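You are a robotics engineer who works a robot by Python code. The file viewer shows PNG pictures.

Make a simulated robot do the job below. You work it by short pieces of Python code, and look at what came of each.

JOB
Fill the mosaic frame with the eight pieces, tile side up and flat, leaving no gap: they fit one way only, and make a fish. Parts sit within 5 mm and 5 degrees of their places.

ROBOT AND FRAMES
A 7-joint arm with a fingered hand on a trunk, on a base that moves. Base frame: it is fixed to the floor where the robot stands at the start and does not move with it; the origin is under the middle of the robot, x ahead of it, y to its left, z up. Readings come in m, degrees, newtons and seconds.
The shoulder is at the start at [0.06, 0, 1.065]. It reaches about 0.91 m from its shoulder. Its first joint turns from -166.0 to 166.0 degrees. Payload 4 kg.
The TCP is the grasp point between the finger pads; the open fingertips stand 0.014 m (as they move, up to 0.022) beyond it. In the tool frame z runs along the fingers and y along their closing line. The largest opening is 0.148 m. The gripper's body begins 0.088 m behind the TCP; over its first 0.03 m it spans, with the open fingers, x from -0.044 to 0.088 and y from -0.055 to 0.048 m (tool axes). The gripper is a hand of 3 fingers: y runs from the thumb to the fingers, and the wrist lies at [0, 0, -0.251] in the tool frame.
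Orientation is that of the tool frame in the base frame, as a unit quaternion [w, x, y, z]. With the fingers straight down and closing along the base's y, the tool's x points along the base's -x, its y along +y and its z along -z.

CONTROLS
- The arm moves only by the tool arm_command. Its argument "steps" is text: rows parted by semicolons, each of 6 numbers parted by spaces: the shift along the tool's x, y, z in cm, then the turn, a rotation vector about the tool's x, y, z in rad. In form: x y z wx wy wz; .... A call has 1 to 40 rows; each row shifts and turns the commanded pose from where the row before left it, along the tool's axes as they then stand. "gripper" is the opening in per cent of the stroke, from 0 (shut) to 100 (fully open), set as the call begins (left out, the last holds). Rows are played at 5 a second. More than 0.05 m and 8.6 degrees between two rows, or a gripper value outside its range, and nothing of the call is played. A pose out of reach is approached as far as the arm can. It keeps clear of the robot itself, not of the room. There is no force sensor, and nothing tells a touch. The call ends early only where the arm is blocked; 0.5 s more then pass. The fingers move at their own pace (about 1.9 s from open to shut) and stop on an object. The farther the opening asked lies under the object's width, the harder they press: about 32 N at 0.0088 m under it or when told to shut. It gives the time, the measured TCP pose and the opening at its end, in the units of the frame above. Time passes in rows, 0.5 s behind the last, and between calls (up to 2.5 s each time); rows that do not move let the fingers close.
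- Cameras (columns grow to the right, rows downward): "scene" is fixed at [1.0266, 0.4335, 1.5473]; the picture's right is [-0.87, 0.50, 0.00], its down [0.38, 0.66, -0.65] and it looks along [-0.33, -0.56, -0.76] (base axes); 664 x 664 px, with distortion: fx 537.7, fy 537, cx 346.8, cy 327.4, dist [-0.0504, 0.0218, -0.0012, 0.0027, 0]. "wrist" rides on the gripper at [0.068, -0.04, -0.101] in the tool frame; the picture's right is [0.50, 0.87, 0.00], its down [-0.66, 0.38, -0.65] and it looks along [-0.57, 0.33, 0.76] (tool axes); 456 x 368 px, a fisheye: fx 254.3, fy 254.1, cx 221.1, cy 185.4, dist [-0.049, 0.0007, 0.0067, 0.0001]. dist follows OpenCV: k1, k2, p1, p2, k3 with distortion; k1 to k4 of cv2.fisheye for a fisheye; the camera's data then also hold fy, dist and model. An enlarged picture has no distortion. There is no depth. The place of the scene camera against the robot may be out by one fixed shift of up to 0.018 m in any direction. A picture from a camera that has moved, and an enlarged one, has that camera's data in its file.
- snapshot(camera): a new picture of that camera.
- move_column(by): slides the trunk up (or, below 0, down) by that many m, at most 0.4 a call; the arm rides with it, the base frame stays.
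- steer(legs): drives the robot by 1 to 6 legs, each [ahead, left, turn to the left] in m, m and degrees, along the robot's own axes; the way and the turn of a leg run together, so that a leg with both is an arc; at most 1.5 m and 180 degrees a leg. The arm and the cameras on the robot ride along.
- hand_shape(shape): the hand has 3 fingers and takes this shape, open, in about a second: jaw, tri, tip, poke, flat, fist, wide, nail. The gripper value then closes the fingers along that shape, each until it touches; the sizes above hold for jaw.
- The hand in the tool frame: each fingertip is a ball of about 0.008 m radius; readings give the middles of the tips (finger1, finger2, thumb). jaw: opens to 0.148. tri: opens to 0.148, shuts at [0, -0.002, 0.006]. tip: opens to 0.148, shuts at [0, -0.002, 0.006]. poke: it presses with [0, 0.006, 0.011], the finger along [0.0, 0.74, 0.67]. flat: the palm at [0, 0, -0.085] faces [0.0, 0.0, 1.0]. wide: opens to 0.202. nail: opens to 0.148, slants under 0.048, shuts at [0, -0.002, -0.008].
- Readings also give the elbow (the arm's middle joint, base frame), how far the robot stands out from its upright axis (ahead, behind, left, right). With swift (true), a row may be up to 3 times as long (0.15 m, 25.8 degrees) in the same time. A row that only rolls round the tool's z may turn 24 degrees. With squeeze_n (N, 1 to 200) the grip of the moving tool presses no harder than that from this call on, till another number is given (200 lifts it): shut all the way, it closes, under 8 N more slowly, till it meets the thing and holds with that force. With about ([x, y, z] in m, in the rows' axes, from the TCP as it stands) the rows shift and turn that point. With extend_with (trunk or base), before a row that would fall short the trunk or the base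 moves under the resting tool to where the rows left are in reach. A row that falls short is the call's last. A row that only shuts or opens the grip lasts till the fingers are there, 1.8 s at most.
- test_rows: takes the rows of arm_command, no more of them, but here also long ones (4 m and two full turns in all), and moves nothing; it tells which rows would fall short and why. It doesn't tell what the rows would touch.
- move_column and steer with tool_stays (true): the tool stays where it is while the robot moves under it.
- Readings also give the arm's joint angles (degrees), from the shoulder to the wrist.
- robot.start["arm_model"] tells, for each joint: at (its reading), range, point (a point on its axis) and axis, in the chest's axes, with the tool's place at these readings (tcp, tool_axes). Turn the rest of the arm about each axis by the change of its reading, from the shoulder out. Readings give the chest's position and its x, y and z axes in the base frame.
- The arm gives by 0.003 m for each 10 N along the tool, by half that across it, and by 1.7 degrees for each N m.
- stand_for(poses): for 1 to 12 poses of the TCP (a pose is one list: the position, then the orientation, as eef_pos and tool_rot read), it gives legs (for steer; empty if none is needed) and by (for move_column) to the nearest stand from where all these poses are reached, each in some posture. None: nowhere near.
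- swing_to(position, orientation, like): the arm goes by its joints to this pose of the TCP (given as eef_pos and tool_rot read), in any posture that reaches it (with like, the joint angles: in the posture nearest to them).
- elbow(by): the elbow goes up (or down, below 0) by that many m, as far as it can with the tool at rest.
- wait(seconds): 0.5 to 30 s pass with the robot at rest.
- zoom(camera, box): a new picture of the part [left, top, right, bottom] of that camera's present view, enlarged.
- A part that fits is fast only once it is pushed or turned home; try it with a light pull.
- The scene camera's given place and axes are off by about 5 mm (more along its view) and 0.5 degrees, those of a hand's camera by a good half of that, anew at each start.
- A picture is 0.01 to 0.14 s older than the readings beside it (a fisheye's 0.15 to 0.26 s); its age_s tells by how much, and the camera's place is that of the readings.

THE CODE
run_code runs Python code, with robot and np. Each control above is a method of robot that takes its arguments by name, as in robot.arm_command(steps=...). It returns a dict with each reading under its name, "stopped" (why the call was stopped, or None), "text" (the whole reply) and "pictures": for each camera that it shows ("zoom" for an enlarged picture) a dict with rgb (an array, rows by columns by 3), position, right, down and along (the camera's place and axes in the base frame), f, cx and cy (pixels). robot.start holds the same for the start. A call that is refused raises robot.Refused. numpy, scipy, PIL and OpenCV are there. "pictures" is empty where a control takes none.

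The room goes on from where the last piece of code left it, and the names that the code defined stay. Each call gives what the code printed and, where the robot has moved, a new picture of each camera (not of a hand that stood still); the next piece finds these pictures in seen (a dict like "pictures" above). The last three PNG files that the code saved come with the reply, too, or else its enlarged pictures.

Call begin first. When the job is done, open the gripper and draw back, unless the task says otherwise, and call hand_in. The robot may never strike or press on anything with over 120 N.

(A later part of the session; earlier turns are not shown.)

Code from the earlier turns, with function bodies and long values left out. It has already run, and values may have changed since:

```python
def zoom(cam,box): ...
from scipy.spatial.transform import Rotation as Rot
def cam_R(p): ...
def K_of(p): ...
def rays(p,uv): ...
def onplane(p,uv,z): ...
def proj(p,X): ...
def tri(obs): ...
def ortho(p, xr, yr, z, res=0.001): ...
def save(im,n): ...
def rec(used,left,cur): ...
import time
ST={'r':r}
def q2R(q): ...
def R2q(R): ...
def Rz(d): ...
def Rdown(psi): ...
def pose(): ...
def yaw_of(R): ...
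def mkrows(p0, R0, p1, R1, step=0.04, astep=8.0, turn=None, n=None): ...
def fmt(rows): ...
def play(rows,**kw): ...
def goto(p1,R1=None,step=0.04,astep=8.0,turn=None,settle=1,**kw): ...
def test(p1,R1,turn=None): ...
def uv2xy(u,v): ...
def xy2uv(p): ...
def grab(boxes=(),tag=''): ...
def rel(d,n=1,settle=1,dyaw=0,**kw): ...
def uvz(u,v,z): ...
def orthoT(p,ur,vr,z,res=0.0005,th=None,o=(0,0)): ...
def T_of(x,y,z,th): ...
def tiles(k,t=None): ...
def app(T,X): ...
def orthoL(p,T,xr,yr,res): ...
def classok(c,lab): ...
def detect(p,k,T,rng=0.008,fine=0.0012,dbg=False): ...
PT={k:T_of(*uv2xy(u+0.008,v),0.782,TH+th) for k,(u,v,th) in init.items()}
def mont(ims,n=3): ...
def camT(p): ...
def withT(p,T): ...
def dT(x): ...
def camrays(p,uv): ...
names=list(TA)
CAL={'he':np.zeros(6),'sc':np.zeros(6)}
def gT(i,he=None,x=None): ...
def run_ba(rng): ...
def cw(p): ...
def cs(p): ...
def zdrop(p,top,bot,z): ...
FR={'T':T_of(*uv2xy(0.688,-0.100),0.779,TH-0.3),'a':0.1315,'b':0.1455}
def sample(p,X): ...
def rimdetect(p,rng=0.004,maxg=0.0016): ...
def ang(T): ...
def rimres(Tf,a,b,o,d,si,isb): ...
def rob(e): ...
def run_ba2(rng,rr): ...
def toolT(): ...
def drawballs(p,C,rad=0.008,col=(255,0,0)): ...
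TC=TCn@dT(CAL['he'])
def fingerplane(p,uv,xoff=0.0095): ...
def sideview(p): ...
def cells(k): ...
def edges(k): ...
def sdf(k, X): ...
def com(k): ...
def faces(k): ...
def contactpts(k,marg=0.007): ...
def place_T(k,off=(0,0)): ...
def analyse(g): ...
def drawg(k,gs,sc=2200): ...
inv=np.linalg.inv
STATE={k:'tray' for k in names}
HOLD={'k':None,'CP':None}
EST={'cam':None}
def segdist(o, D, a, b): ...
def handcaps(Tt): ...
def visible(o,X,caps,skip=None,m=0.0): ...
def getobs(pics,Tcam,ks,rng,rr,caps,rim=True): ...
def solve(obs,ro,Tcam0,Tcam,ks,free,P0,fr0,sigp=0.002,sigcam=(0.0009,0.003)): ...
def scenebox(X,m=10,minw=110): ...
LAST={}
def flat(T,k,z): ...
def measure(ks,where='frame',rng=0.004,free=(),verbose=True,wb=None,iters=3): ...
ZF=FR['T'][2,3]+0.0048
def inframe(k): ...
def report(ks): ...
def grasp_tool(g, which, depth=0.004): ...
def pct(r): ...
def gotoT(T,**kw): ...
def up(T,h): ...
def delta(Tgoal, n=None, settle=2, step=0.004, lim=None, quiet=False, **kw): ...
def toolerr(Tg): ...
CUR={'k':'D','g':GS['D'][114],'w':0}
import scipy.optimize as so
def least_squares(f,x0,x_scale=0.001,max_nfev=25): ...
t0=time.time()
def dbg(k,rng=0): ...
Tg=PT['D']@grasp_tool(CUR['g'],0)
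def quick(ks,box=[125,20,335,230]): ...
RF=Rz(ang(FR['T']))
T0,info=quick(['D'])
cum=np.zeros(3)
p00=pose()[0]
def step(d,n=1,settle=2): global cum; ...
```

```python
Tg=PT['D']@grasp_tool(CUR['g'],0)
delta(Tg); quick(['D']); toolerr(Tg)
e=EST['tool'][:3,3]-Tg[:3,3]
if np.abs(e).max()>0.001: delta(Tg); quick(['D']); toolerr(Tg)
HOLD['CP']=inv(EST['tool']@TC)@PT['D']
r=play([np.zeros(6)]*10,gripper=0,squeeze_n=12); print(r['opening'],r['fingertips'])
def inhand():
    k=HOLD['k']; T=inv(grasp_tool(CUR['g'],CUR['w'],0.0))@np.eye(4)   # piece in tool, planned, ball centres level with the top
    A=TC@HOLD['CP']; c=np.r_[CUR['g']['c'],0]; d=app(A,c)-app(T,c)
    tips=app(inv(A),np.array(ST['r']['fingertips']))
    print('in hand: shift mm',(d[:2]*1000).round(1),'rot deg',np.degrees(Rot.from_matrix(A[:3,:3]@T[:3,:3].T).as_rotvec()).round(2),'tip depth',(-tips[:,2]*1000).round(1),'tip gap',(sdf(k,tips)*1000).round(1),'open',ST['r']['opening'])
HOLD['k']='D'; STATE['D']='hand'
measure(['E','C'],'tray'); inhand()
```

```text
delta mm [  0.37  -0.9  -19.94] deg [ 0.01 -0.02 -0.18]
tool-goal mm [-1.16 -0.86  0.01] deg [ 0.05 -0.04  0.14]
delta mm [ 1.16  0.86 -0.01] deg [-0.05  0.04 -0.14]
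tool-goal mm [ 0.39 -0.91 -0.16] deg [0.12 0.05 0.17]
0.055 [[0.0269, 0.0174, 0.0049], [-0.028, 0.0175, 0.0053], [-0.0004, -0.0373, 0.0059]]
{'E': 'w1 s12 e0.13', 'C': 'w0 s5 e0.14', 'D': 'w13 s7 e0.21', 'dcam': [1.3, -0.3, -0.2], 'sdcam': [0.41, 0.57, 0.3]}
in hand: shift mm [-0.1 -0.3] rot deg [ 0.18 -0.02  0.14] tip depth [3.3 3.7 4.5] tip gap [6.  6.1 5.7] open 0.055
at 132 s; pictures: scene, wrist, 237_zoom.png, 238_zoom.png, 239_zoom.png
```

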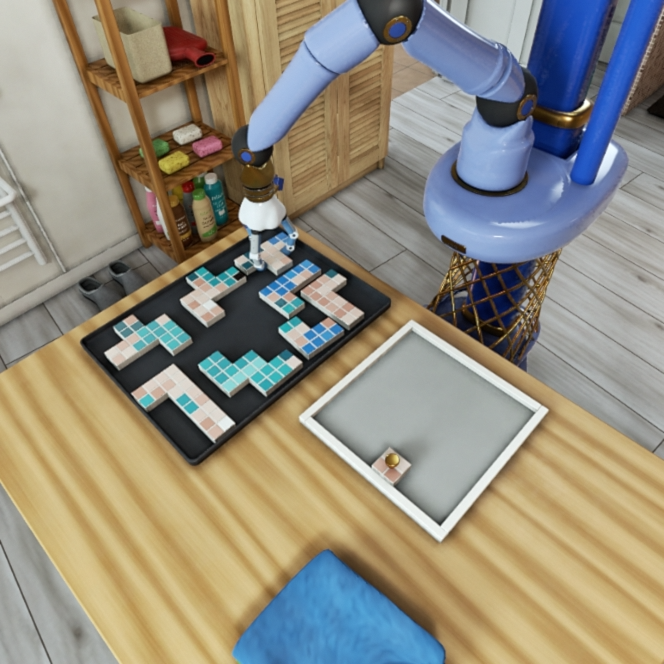

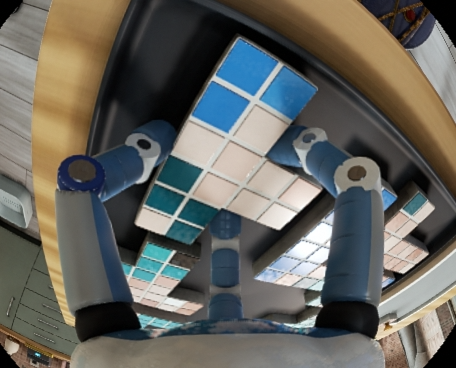

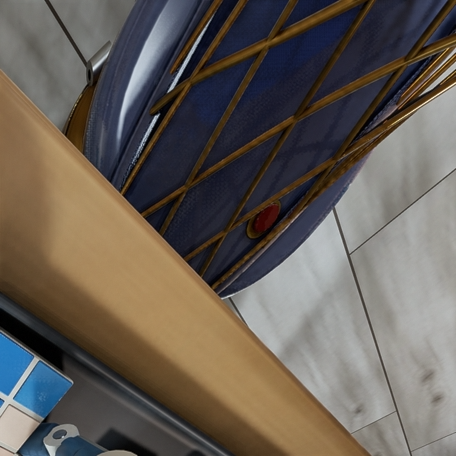

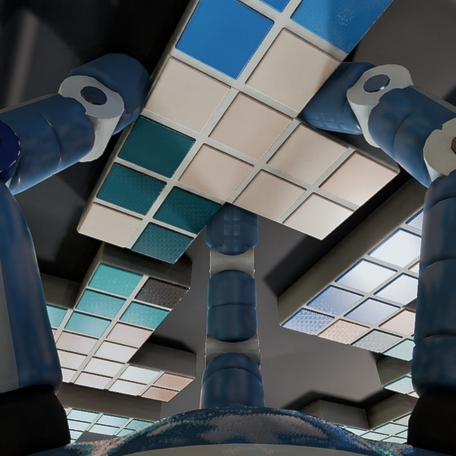

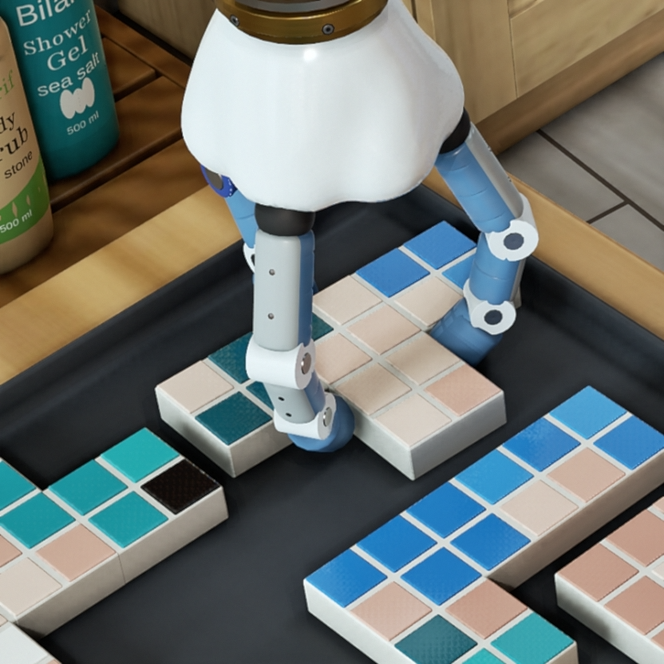

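```python
delta(up(EST['tool'],0.012),step=0.004,settle=0); delta(up(EST['tool'],0.028),step=0.01)
measure(['E','C'],'tray'); inhand(); print(ST['r']['fingertips'], app(PT['D'],np.r_[com('D'),0]))
```

```text
delta mm [ 0.  0. 12.] deg [0. 0. 0.]
delta mm [ 0.  0. 28.] deg [0. 0. 0.]
{'E': 'w2 s6 e0.23', 'C': 'w5 s3 e0.16', 'D': 'w14 s8 e0.22', 'dcam': [0.3, -0.5, -0.7], 'sdcam': [0.36, 0.52, 0.28]}
in hand: shift mm [ 0.  -1.6] rot deg [-0.07 -0.02 -0.16] tip depth [4.3 4.  3.8] tip gap [4.3 5.8 4.8] open 0.0546
[[0.0274, 0.0141, 0.0058], [-0.0276, 0.0157, 0.0055], [0.0005, -0.0378, 0.0054]] [ 0.74703441 -0.39444469  0.81955536]
at 134 s; pictures: scene, wrist, 245_zoom.png, 246_zoom.png, 247_zoom.png
```

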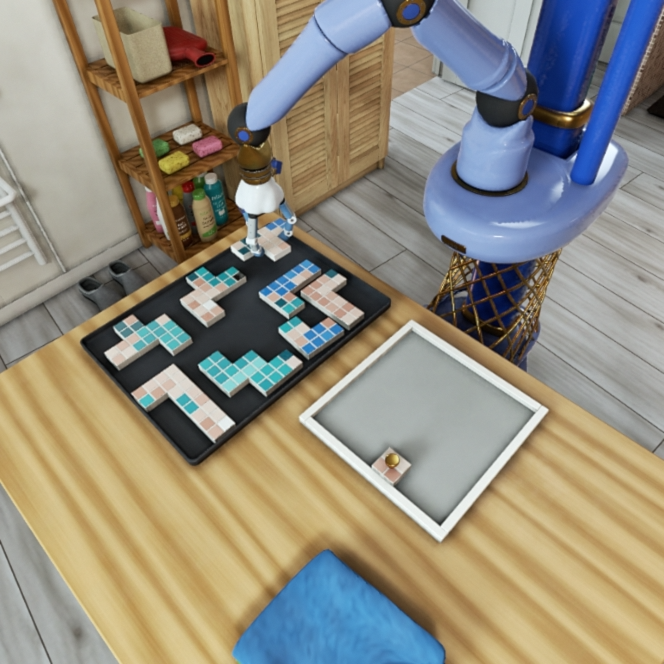

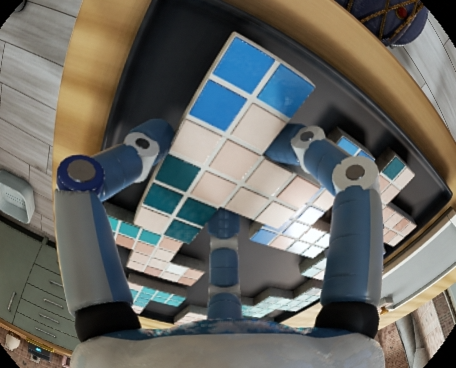

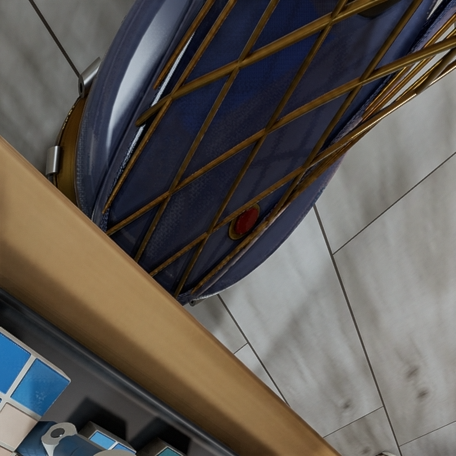

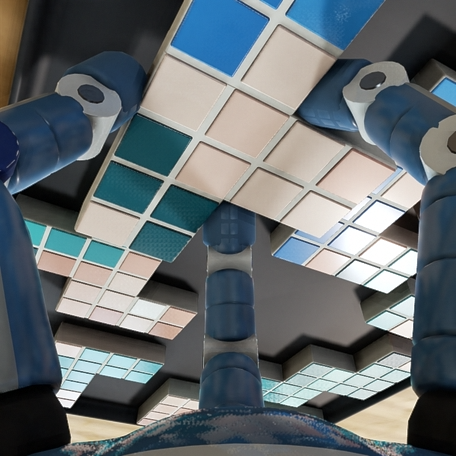

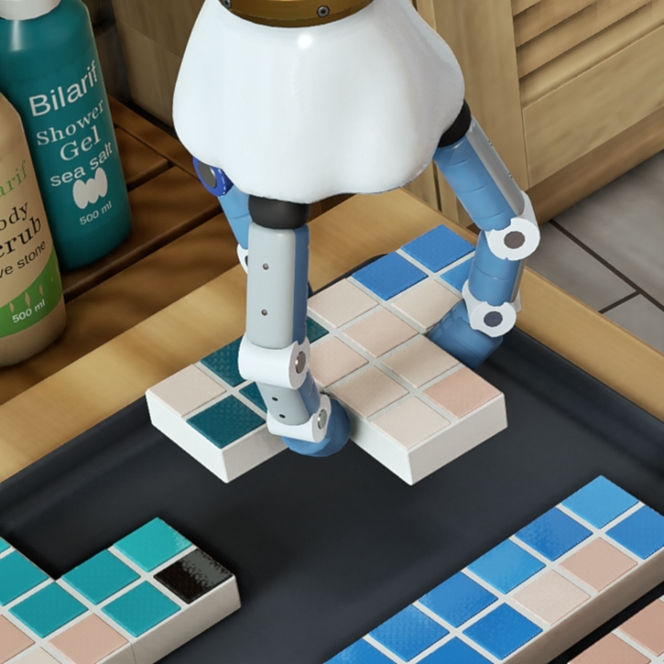

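```python
def pgoal(k,u,l,dz,turn=0):
    c=np.r_[com(k),0]; N=place_T(k,(u/1000,l/1000))@dT(np.r_[c,0,0,np.radians(turn)])@dT(np.r_[-c,0,0,0])
    T=FR['T']@N; T[2,3]=ZF+dz/1000; return T
def tgoal(u,l,dz,turn=0): return pgoal(HOLD['k'],u,l,dz,turn)@inv(TC@HOLD['CP'])
def laid(): return [k for k in names if STATE[k]=='frame']
gotoT(up(toolT(),0.04),settle=0)
gotoT(tgoal(3,3,70),step=0.025,settle=0); gotoT(tgoal(3,3,25),step=0.015,settle=2)
measure(laid()); inhand(); report(['D'])
```

```text
at [ 0.7451 -0.3964  0.8587] yaw 13.7 err mm [-2.8 -1.1 -2.3] deg [0. 0. 0.] open 0.055
at [ 0.6609 -0.0189  0.8556] yaw 16.0 err mm [ 4.4 -1.8  2.9] deg [-0.15 -0.03 -0.11] open 0.0549
at [ 0.656  -0.0143  0.8073] yaw 16.0 err mm [-0.5  2.8 -0.4] deg [-0.02 -0.13 -0.11] open 0.0548
{'D': 'w13 s11 e0.18', 'rim': 'w[0, 22, 0, 20] s130 e0.06', 'dcam': [0.2, 1.1, -0.6], 'sdcam': [0.32, 0.59, 0.33]}
in hand: shift mm [-0.4 -2.1] rot deg [-0.59  0.4   0.11] tip depth [3.6 4.1 4.3] tip gap [5.7 5.5 5.9] open 0.0548
D up 4.02 left 6.59 turn -0.45 | dz 24.90 tilt 0.52 0.09
at 140 s; pictures: scene, wrist, 255_zoom.png, 256_zoom.png, 257_zoom.png
```

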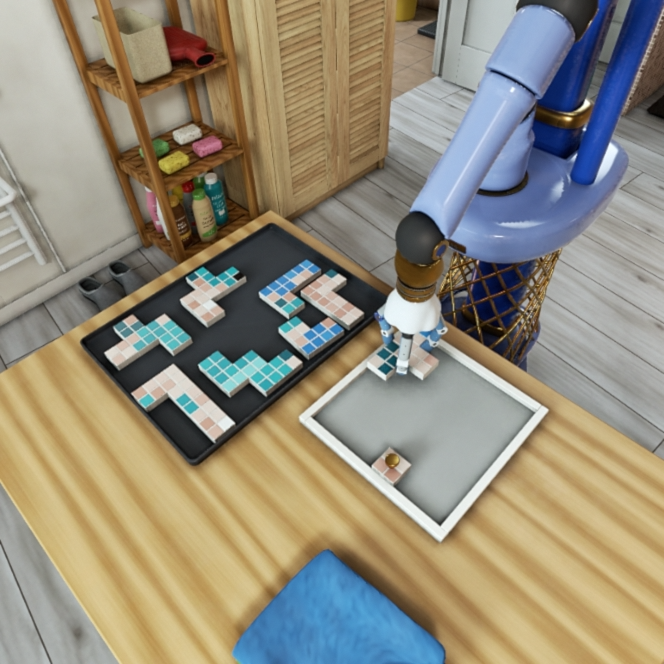

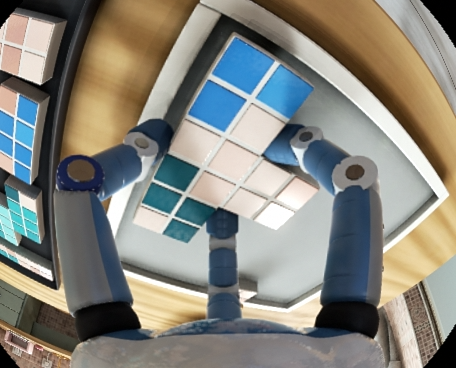

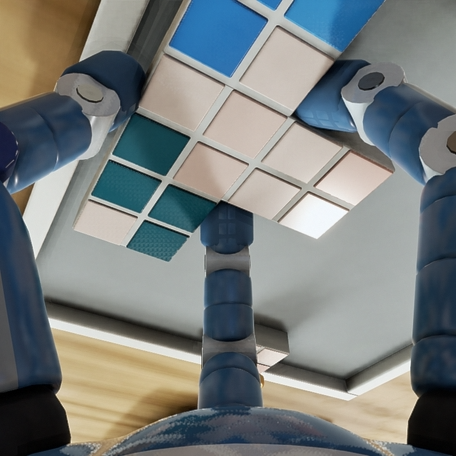

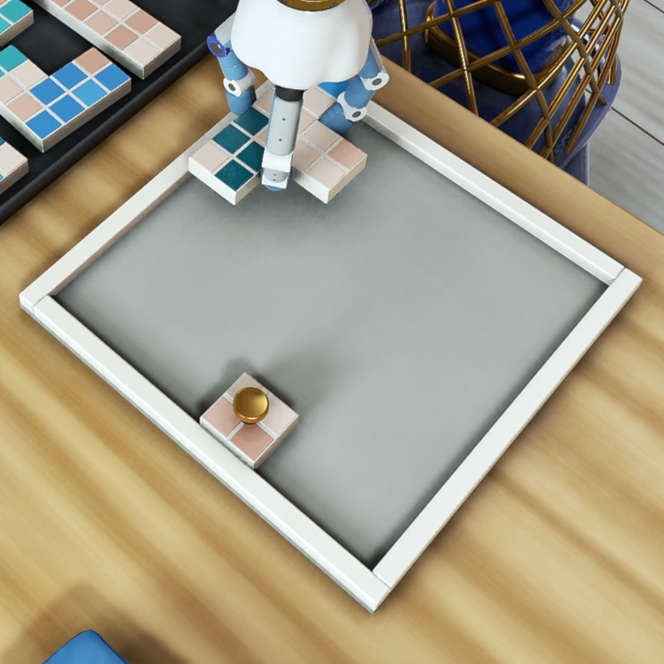

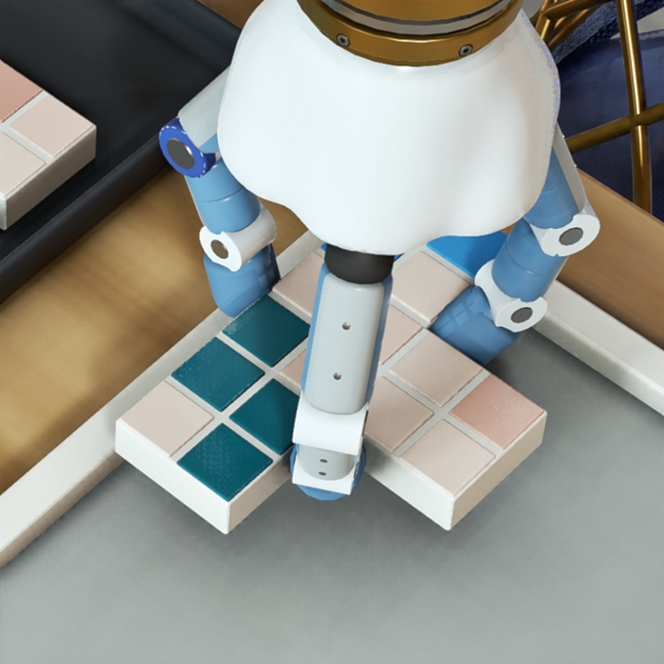

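```python
delta(tgoal(1.5,1.5,14),step=0.004,settle=1); measure(laid(),rng=0.003,iters=2); report(['D'])
delta(tgoal(1.0,1.0,7.3),step=0.002); measure(laid(),rng=0.003,iters=2); inhand(); report(['D'])
```

```text
delta mm [ -2.53  -5.08 -10.91] deg [-0.52 -0.09  0.45]
{'D': 'w13 s10 e0.21', 'rim': 'w[0, 36, 0, 20] s127 e0.09', 'dcam': [1.1, 0.6, -0.1], 'sdcam': [0.32, 0.5, 0.3]}
D up 2.24 left 0.40 turn -0.19 | dz 13.11 tilt 0.54 -0.06
delta mm [-1.25  0.61 -5.82] deg [-0.54  0.06  0.19]
{'D': 'w13 s12 e0.17', 'rim': 'w[0, 34, 0, 10] s140 e0.10', 'dcam': [0.6, -0.6, 0.0], 'sdcam': [0.32, 0.5, 0.3]}
in hand: shift mm [-0.4 -2. ] rot deg [-0.56  0.37  0.12] tip depth [3.6 4.2 4.3] tip gap [5.7 5.5 6. ] open 0.0549
D up 0.57 left 0.99 turn 0.12 | dz 8.45 tilt -0.79 0.09
at 142 s; pictures: scene, wrist, 270_zoom.png, 271_zoom.png, 272_zoom.png
```

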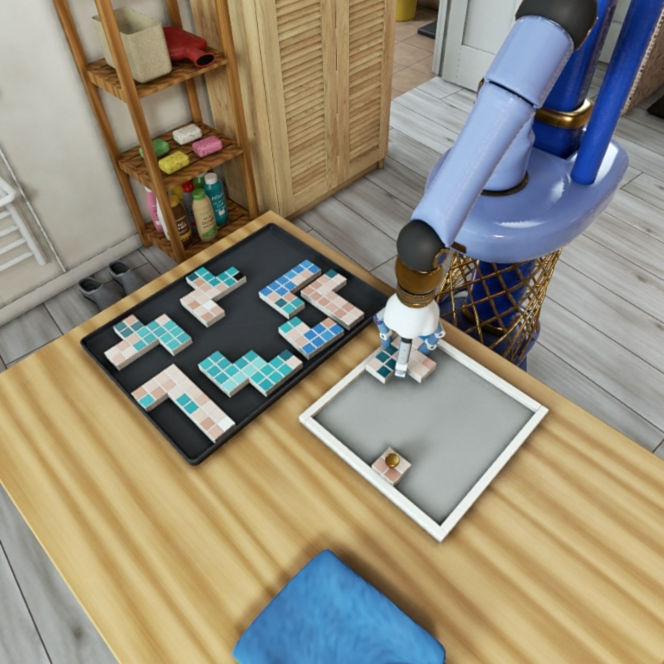

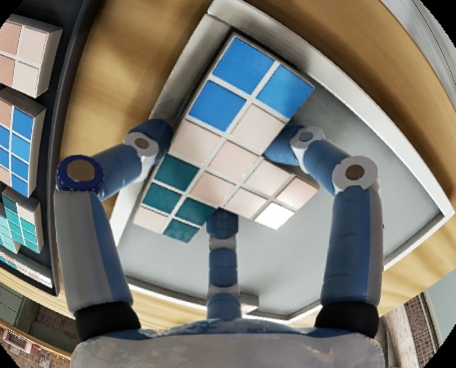

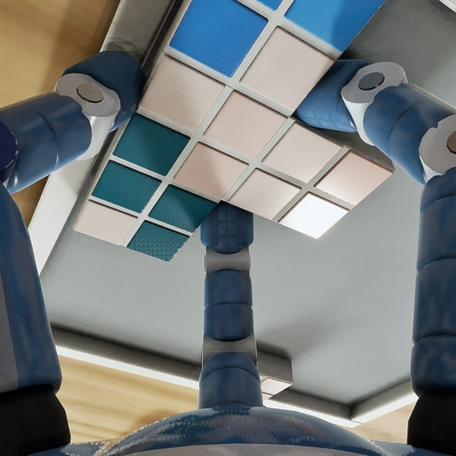

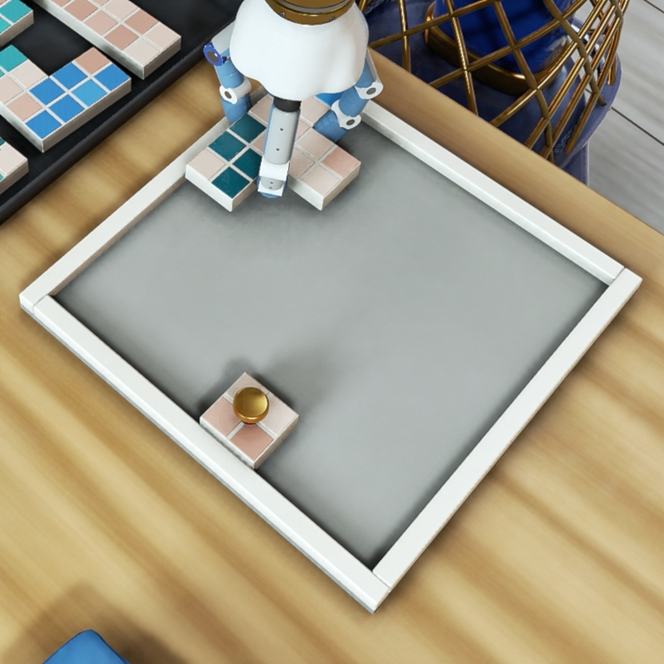

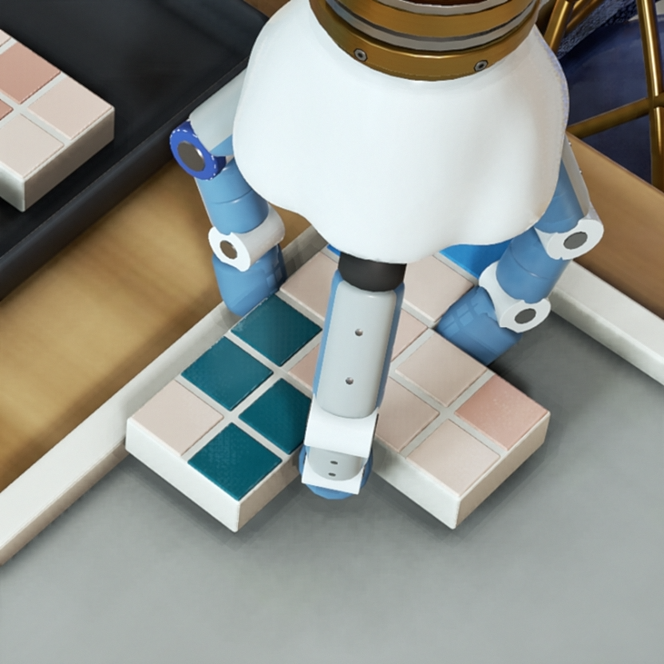

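```python
print(ST['r']['tool_rot'],ST['r']['joint angles'])
def m2(): measure(laid(),rng=0.003,iters=2,verbose=False); report([HOLD['k']]); print('   ',ST['r']['tool_rot'],ST['r']['joint angles'])
delta(up(EST['tool'],0.002)); m2()
delta(up(EST['tool'],-0.002)); m2()
```

```text
[0.004, -0.143, 0.99, -0.011] [-37.7, 43.1, -26.4, 109.3, 29.5, 34.7, -96.6]
delta mm [0. 0. 2.] deg [0. 0. 0.]
D up 0.16 left 1.13 turn 0.14 | dz 8.37 tilt -0.65 0.20
    [0.003, -0.143, 0.99, -0.011] [-37.7, 42.9, -26.3, 109.4, 29.6, 34.6, -96.6]
delta mm [ 0.  0. -2.] deg [0. 0. 0.]
D up 0.29 left 1.39 turn 0.12 | dz 8.56 tilt -0.82 0.16
    [0.003, -0.143, 0.99, -0.011] [-37.8, 43.0, -26.4, 109.3, 29.5, 34.7, -96.4]
at 144 s; pictures: scene, wrist, 285_zoom.png, 286_zoom.png, 287_zoom.png
```

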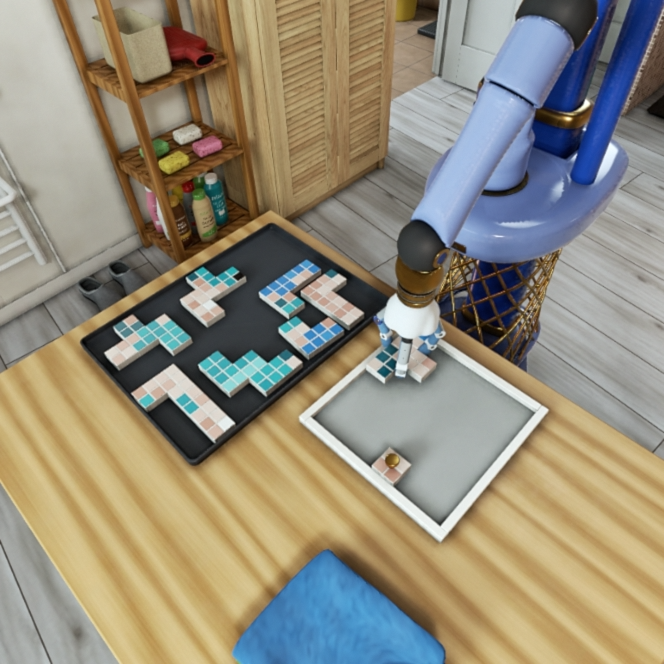

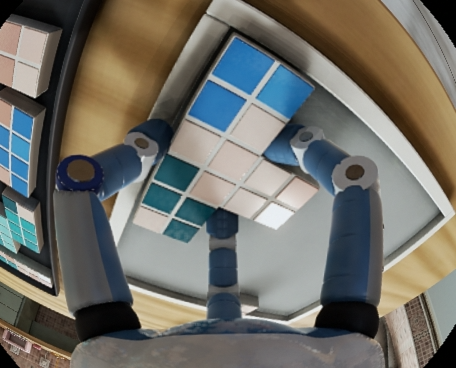

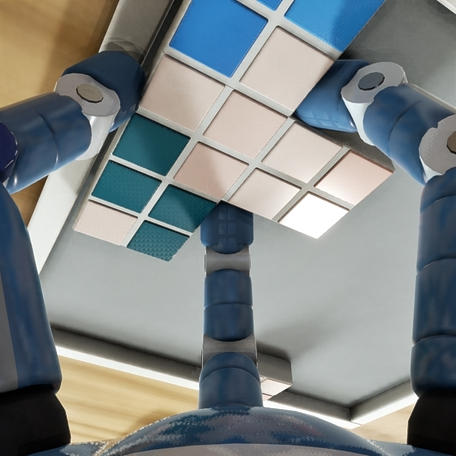

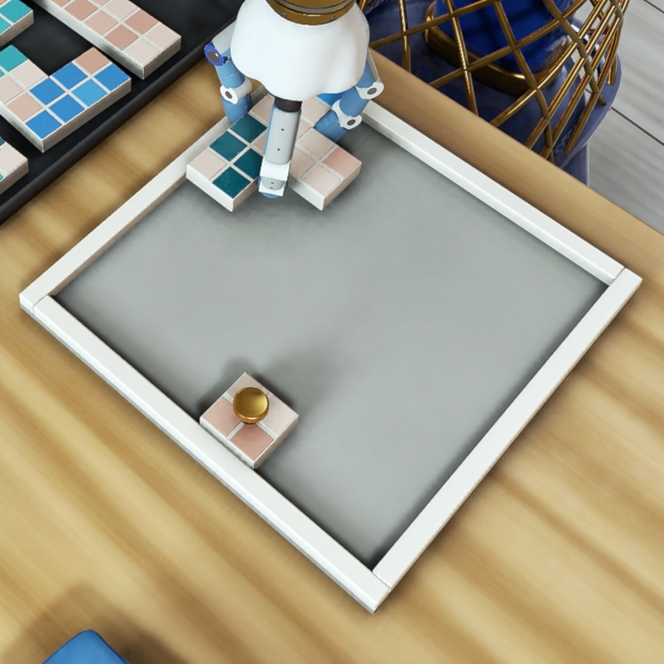

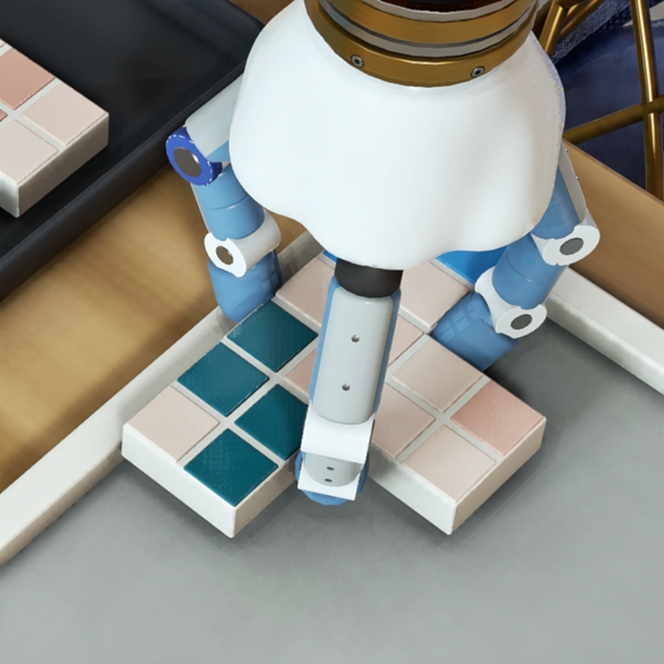

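```python
def nudge(du,dl,dz,rot=(0,0,0),n=1,settle=2,**kw):
    # shift in the frame's axes (mm), turn about the tool point (deg)
    RFn=Rz(ang(FR['T'])); R=EST['tool'][:3,:3]
    row=np.r_[R.T@RFn@np.array([du,dl,dz],float)/10,R.T@RFn@np.radians(rot)]/n
    return play([row]*n+[np.zeros(6)]*settle,**kw)
nudge(0,0,1.5,rot=(0.4,0,0)); nudge(-1.4,-2.4,0,n=2); m2()
```

```text
D up -1.13 left -0.03 turn 0.30 | dz 9.06 tilt -0.35 0.11
    [0.004, -0.145, 0.989, -0.007] [-37.0, 42.5, -25.8, 110.0, 29.7, 34.2, -97.4]
at 145 s; pictures: scene, wrist, 294_zoom.png, 295_zoom.png, 296_zoom.png
```

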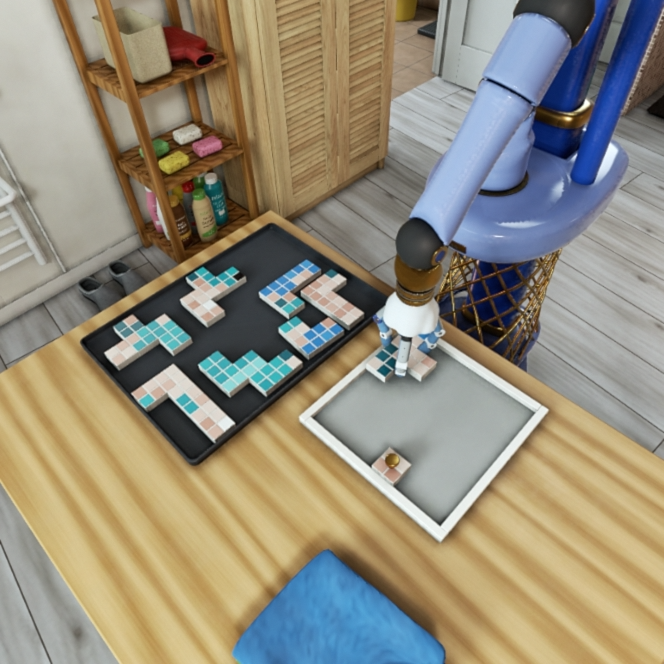

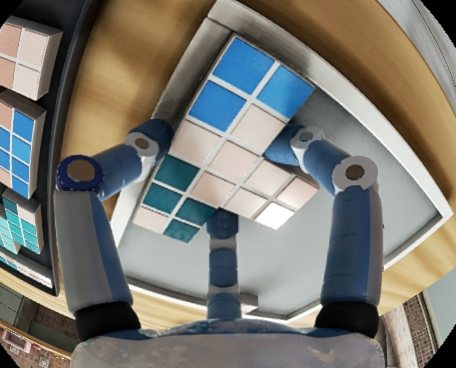

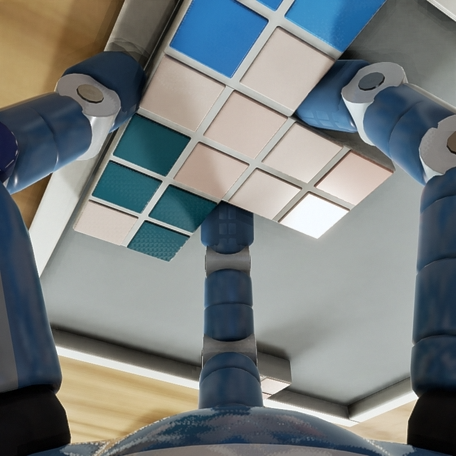

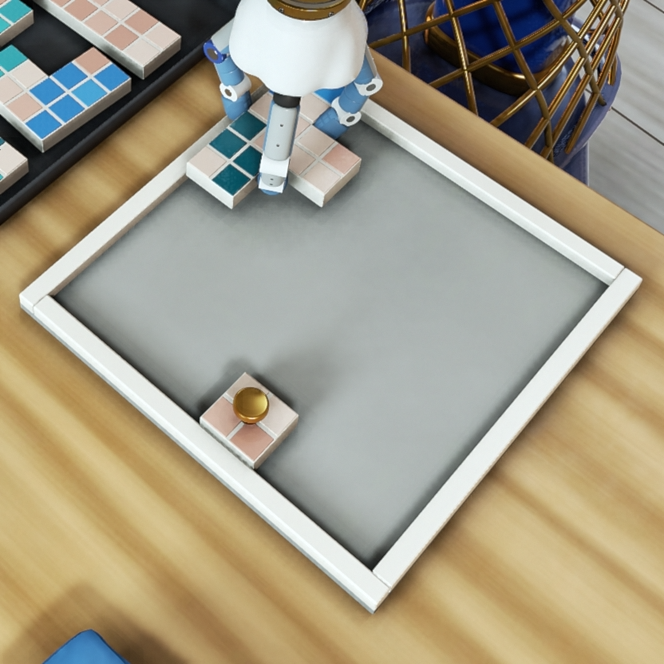

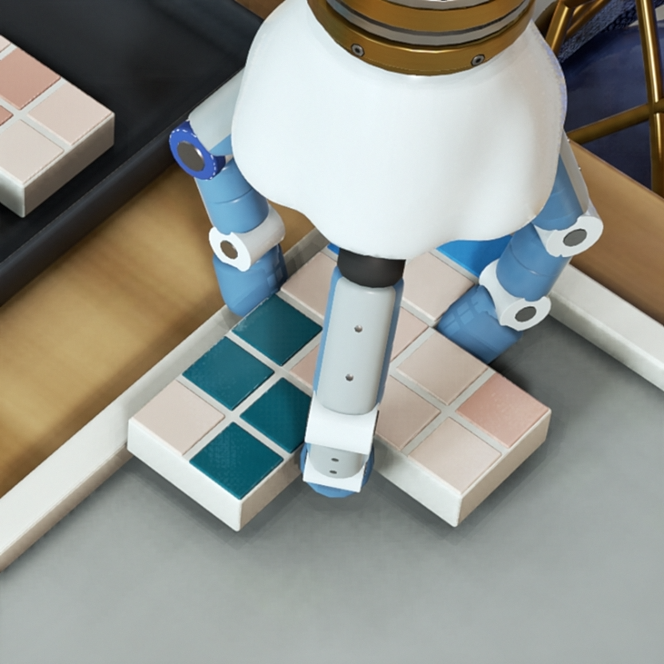

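```python
nudge(0,-0.6,-1.0); m2()
def release(pc,n=5):
    k=HOLD['k']; r=play([np.zeros(6)]*n,gripper=pc); print(r['opening'],r['fingertips'])
    HOLD['k']=None; STATE[k]='frame'; PT[k]=flat(PT[k],k,ZF); return k
release(46)
measure(laid(),free=['D']); report(['D'])
```

```text
D up -1.25 left -0.33 turn 0.30 | dz 8.87 tilt -0.47 0.20
    [0.004, -0.144, 0.99, -0.007] [-37.0, 42.5, -25.8, 110.0, 29.7, 34.2, -97.3]
0.0692 [[0.0358, 0.0208, 0.0056], [-0.0373, 0.0202, 0.0059], [0.0005, -0.0444, 0.007]]
{'D': 'w20 s11 e0.21', 'rim': 'w[0, 36, 0, 32] s139 e0.09', 'dcam': [0.7, 0.7, 0.8], 'sdcam': [0.32, 0.47, 0.28]}
D up -0.47 left 0.01 turn 0.19 | dz 0.72 tilt -0.25 -0.03
at 148 s; pictures: scene, wrist, 309_zoom.png, 310_zoom.png, 311_zoom.png
```

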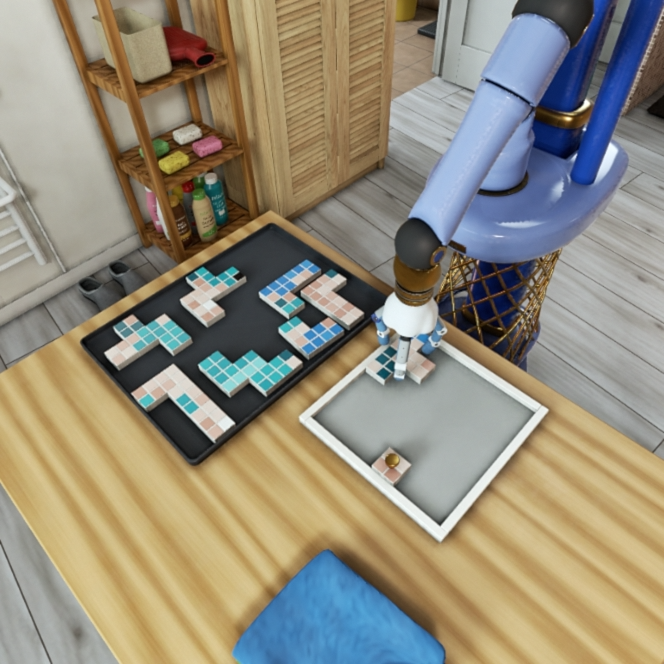

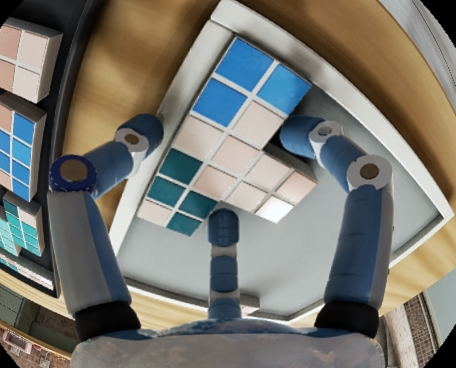

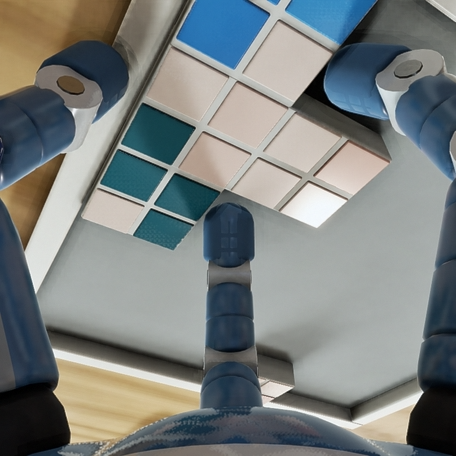

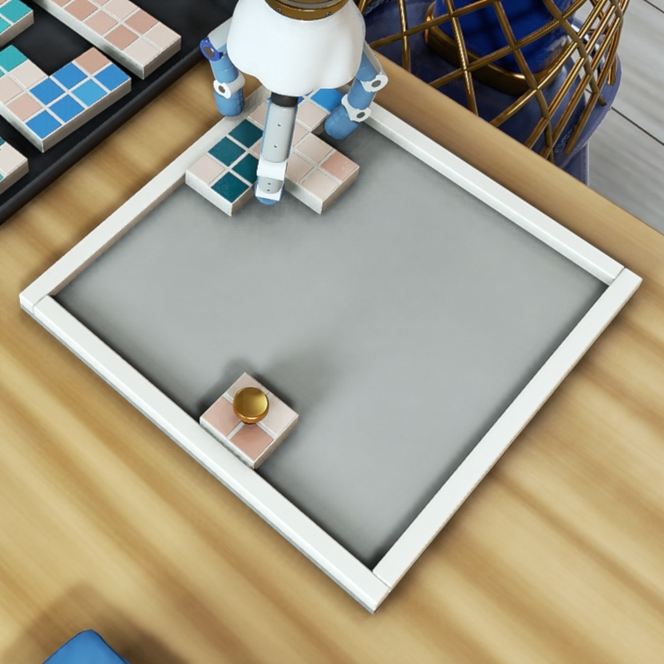

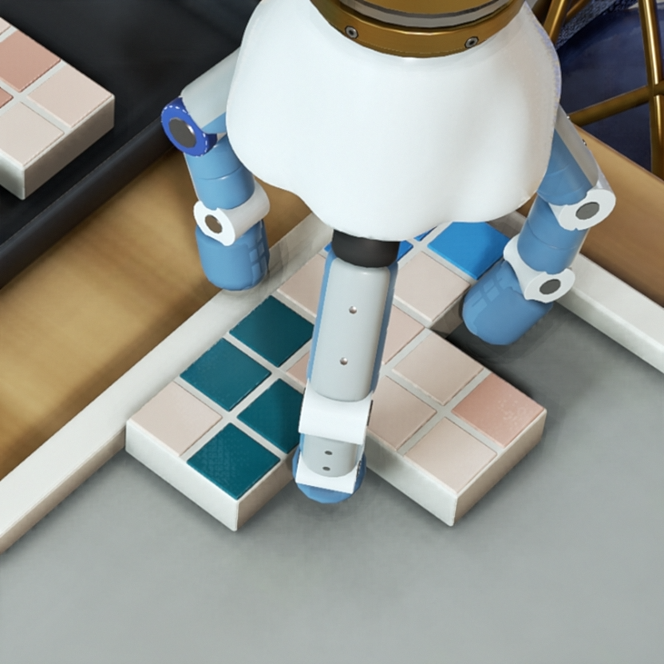

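```python
ZF+=0.0006
KF={'T':EST['tool'].copy(),'vp':1.0,'vr':0.2}
def play(rows,**kw):
    for i in range(0,len(rows),40):
        r=robot.arm_command(steps=fmt(rows[i:i+40]),**kw); ST['r']=r
        T0=KF['T'].copy()
        for row in rows[i:i+40]: KF['T']=KF['T']@dT(np.r_[np.array(row[:3])/100,row[3:]])
        dp=np.linalg.norm(KF['T'][:3,3]-T0[:3,3])*1000; dr=np.degrees(Rot.from_matrix(KF['T'][:3,:3]@T0[:3,:3].T).magnitude())
        KF['vp']+=(0.02*dp)**2+(0.02*dr)**2+0.03; KF['vr']+=(0.002*dp)**2+(0.005*dr)**2+0.002
        if r['stopped']:
            print('STOPPED:',r['stopped']); kfreset(); return r
    return r
def kfreset(): KF.update(T=toolT(),vp=4.0,vr=0.2)
def kfupd(T=None,z=True,vm=0.25):
    T=EST['tool'] if T is None else T
    a=KF['vp']/(KF['vp']+vm); b=KF['vr']/(KF['vr']+0.06)
    d=T[:3,3]-KF['T'][:3,3]
    if not z: d[2]=0
    KF['T'][:3,3]+=a*d; KF['T'][:3,:3]=Rot.from_rotvec(b*Rot.from_matrix(T[:3,:3]@KF['T'][:3,:3].T).as_rotvec()).as_matrix()@KF['T'][:3,:3]
    KF['vp']*=1-a; KF['vr']*=1-b
def mv(Tg,step=0.004,astep=4,settle=2,turn=None,n=None,**kw):
    T0=KF['T']; r=play(mkrows(T0[:3,3],T0[:3,:3],Tg[:3,3],Tg[:3,:3],step=step,astep=astep,turn=turn,n=n)+[np.zeros(6)]*settle,**kw)
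    if KF['vp']>1.0 and settle: kfupd(toolT(),vm=1.5)
    return r
def far(Tg,**kw):
    kw.setdefault('step',0.03); kw.setdefault('astep',8); r=mv(Tg,**kw); T=toolT()
    print('far err mm',((T[:3,3]-Tg[:3,3])*1000).round(1),'yaw %.1f'%yaw_of(T[:3,:3]),'joints',r['joint angles']); return r
def TT(p,psi): T=np.eye(4); T[:3,:3]=Rdown(psi); T[:3,3]=p; return T
def shift(T,du,dl,dz=0): T=T.copy(); T[:3,3]+=Rz(ang(FR['T']))@np.array([du,dl,dz])/1000; return T
TIP=0.0153
psi=yaw_of(EST['tool'][:3,:3])
c=app(PT['D'],np.r_[com('D'),0]); Tc=TT([c[0],c[1],ZF+TIP],psi)
mv(up(KF['T'],0.012)); mv(up(Tc,0.006),gripper=14,settle=6)
measure(laid(),rng=0.003,iters=2); kfupd(); toolerr(up(Tc,0.006)); print(ST['r']['fingertips'])
mv(up(Tc,-0.0015),step=0.002); measure(laid(),rng=0.002,iters=2); toolerr(Tc); report(['D'])
mv(shift(Tc,-2,-2.5,-1.5),n=3); measure(laid(),rng=0.003,iters=2); toolerr(Tc); report(['D'])
mv(up(KF['T'],0.012)); measure(laid(),rng=0.003,iters=2); kfupd(); report(['D'])
```

```text
{'D': 'w6 s15 e0.26', 'rim': 'w[0, 43, 0, 43] s148 e0.13', 'dcam': [0.7, -0.2, -0.5], 'sdcam': [0.36, 0.4, 0.23]}
tool-goal mm [-1.19  1.18  0.61] deg [0.19 0.04 0.05]
[[0.0152, 0.0091, 0.006], [-0.0152, 0.009, 0.0057], [0.0001, -0.0179, 0.0058]]
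{'D': 'w5 s12 e0.26', 'rim': 'w[0, 40, 0, 42] s146 e0.13', 'dcam': [-0.0, -0.6, -1.0], 'sdcam': [0.35, 0.4, 0.22]}
tool-goal mm [0.01 0.43 1.89] deg [-0.17  0.25  0.04]
D up -0.47 left -0.16 turn 0.17 | dz 0.00 tilt 0.00 0.00
{'D': 'w5 s12 e0.32', 'rim': 'w[0, 42, 0, 15] s146 e0.10', 'dcam': [-0.2, 0.3, 0.5], 'sdcam': [0.36, 0.41, 0.24]}
tool-goal mm [-0.93 -0.89  1.85] deg [ 0.08 -0.05  0.14]
D up -0.59 left -0.36 turn 0.08 | dz 0.00 tilt 0.00 0.00
{'D': 'w6 s14 e0.38', 'rim': 'w[0, 45, 0, 13] s150 e0.11', 'dcam': [0.9, -0.5, -0.3], 'sdcam': [0.38, 0.42, 0.26]}
D up -0.67 left -0.34 turn 0.11 | dz 0.00 tilt 0.00 0.00
at 156 s; pictures: scene, wrist, 339_zoom.png, 340_zoom.png, 341_zoom.png
```

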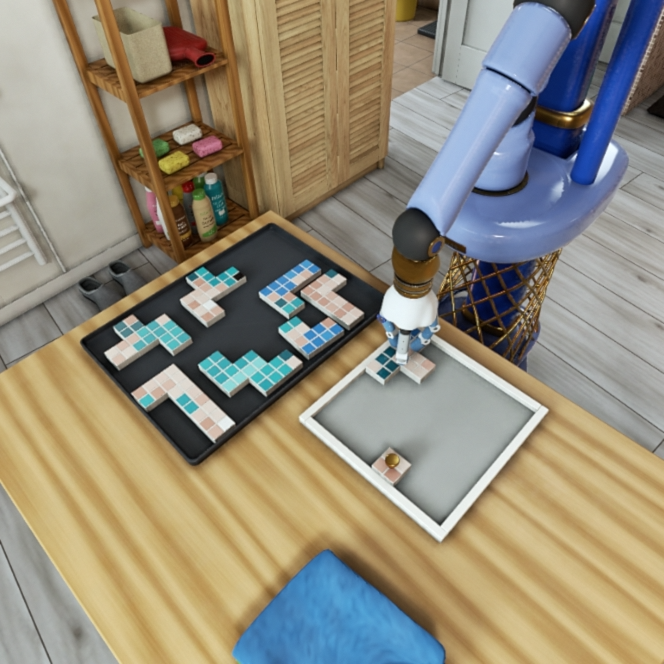

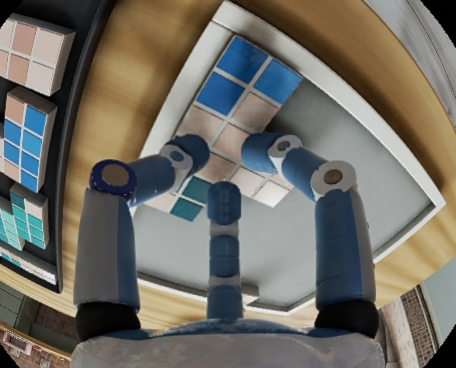

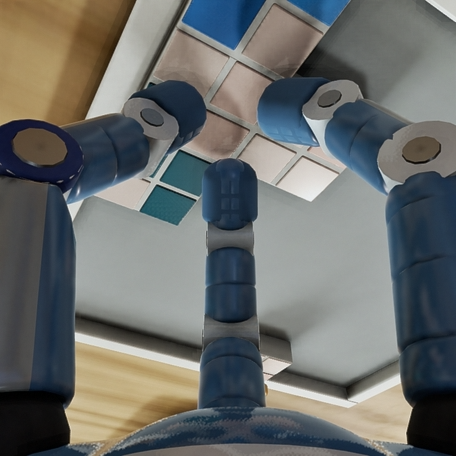

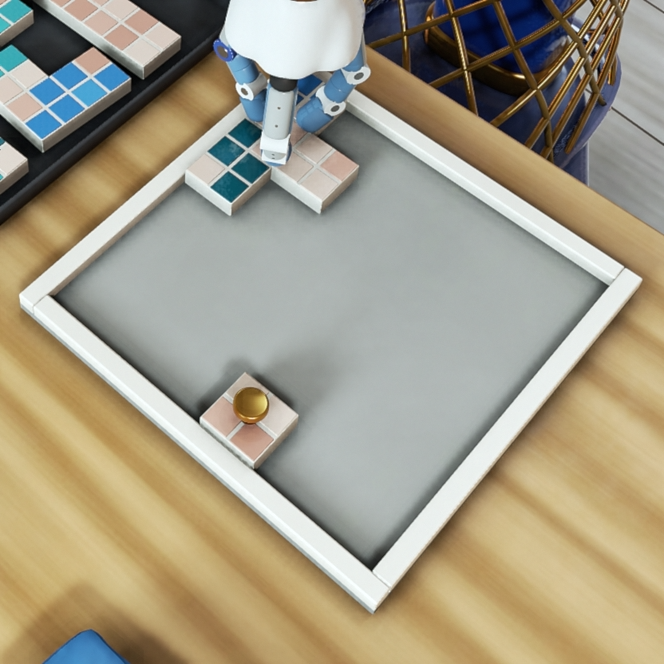

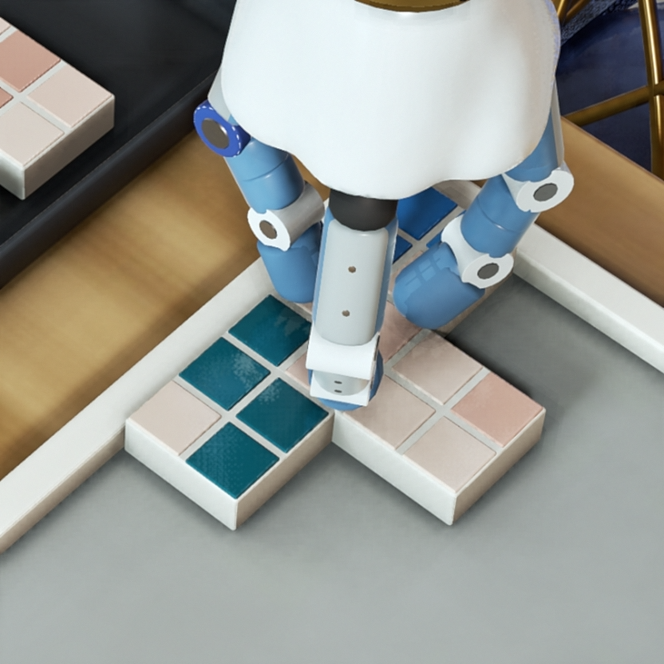

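```python
def camover(xl,yl,h,az):
    # wrist camera over frame point (xl,yl), h above the laid top, looking along azimuth az (frame axes)
    w=app(FR['T'],[xl,yl,0]); T=TT([0,0,0],ang(FR['T'])+az-30); T[:3,3]=np.r_[w[:2],ZF+h]-(T@TC)[:3,3]; return T
mv(up(KF['T'],0.02),step=0.01,settle=0,gripper=70)
far(camover(-0.1318,-0.1318,0.15,45),settle=4)
measure(laid()); kfupd(); report(['D']); print(app(inv(FR['T']),EST['cam'][:3,3]))
zz=zoom('wrist',[150,0,300,150])
def framepic(p,xr,yr,res=0.0002,z=0.0,outline=True):
    T=FR['T'].copy(); T[2,3]+=z; im,_=orthoL(p,T,xr,yr,res); return im
im=framepic(withT(zz,EST['cam']),(-0.15,-0.05),(-0.15,-0.05),0.000125)
for s_ in (FR['a'],FR['b']):
    i=int(round((s_-0.05)/0.000125)); im[i,::6]=(255,0,0); im[::6,i]=(255,0,0)
save(im,'a.png')
```

```text
far err mm [ 0.2 -1.2  0.7] yaw 31.2 joints [-38.7, 37.3, -24.4, 109.4, 23.7, 38.4, -104.1]
{'D': 'w22 s22 e0.19', 'rim': 'w[0, 23, 0, 21] s150 e0.07', 'dcam': [0.4, -0.0, -1.1], 'sdcam': [0.38, 0.42, 0.19]}
D up -0.55 left -0.55 turn 0.18 | dz -0.00 tilt -0.00 0.00
[-0.13128601 -0.13281838  0.15572048]
at 158 s; pictures: scene, wrist, a.png
```

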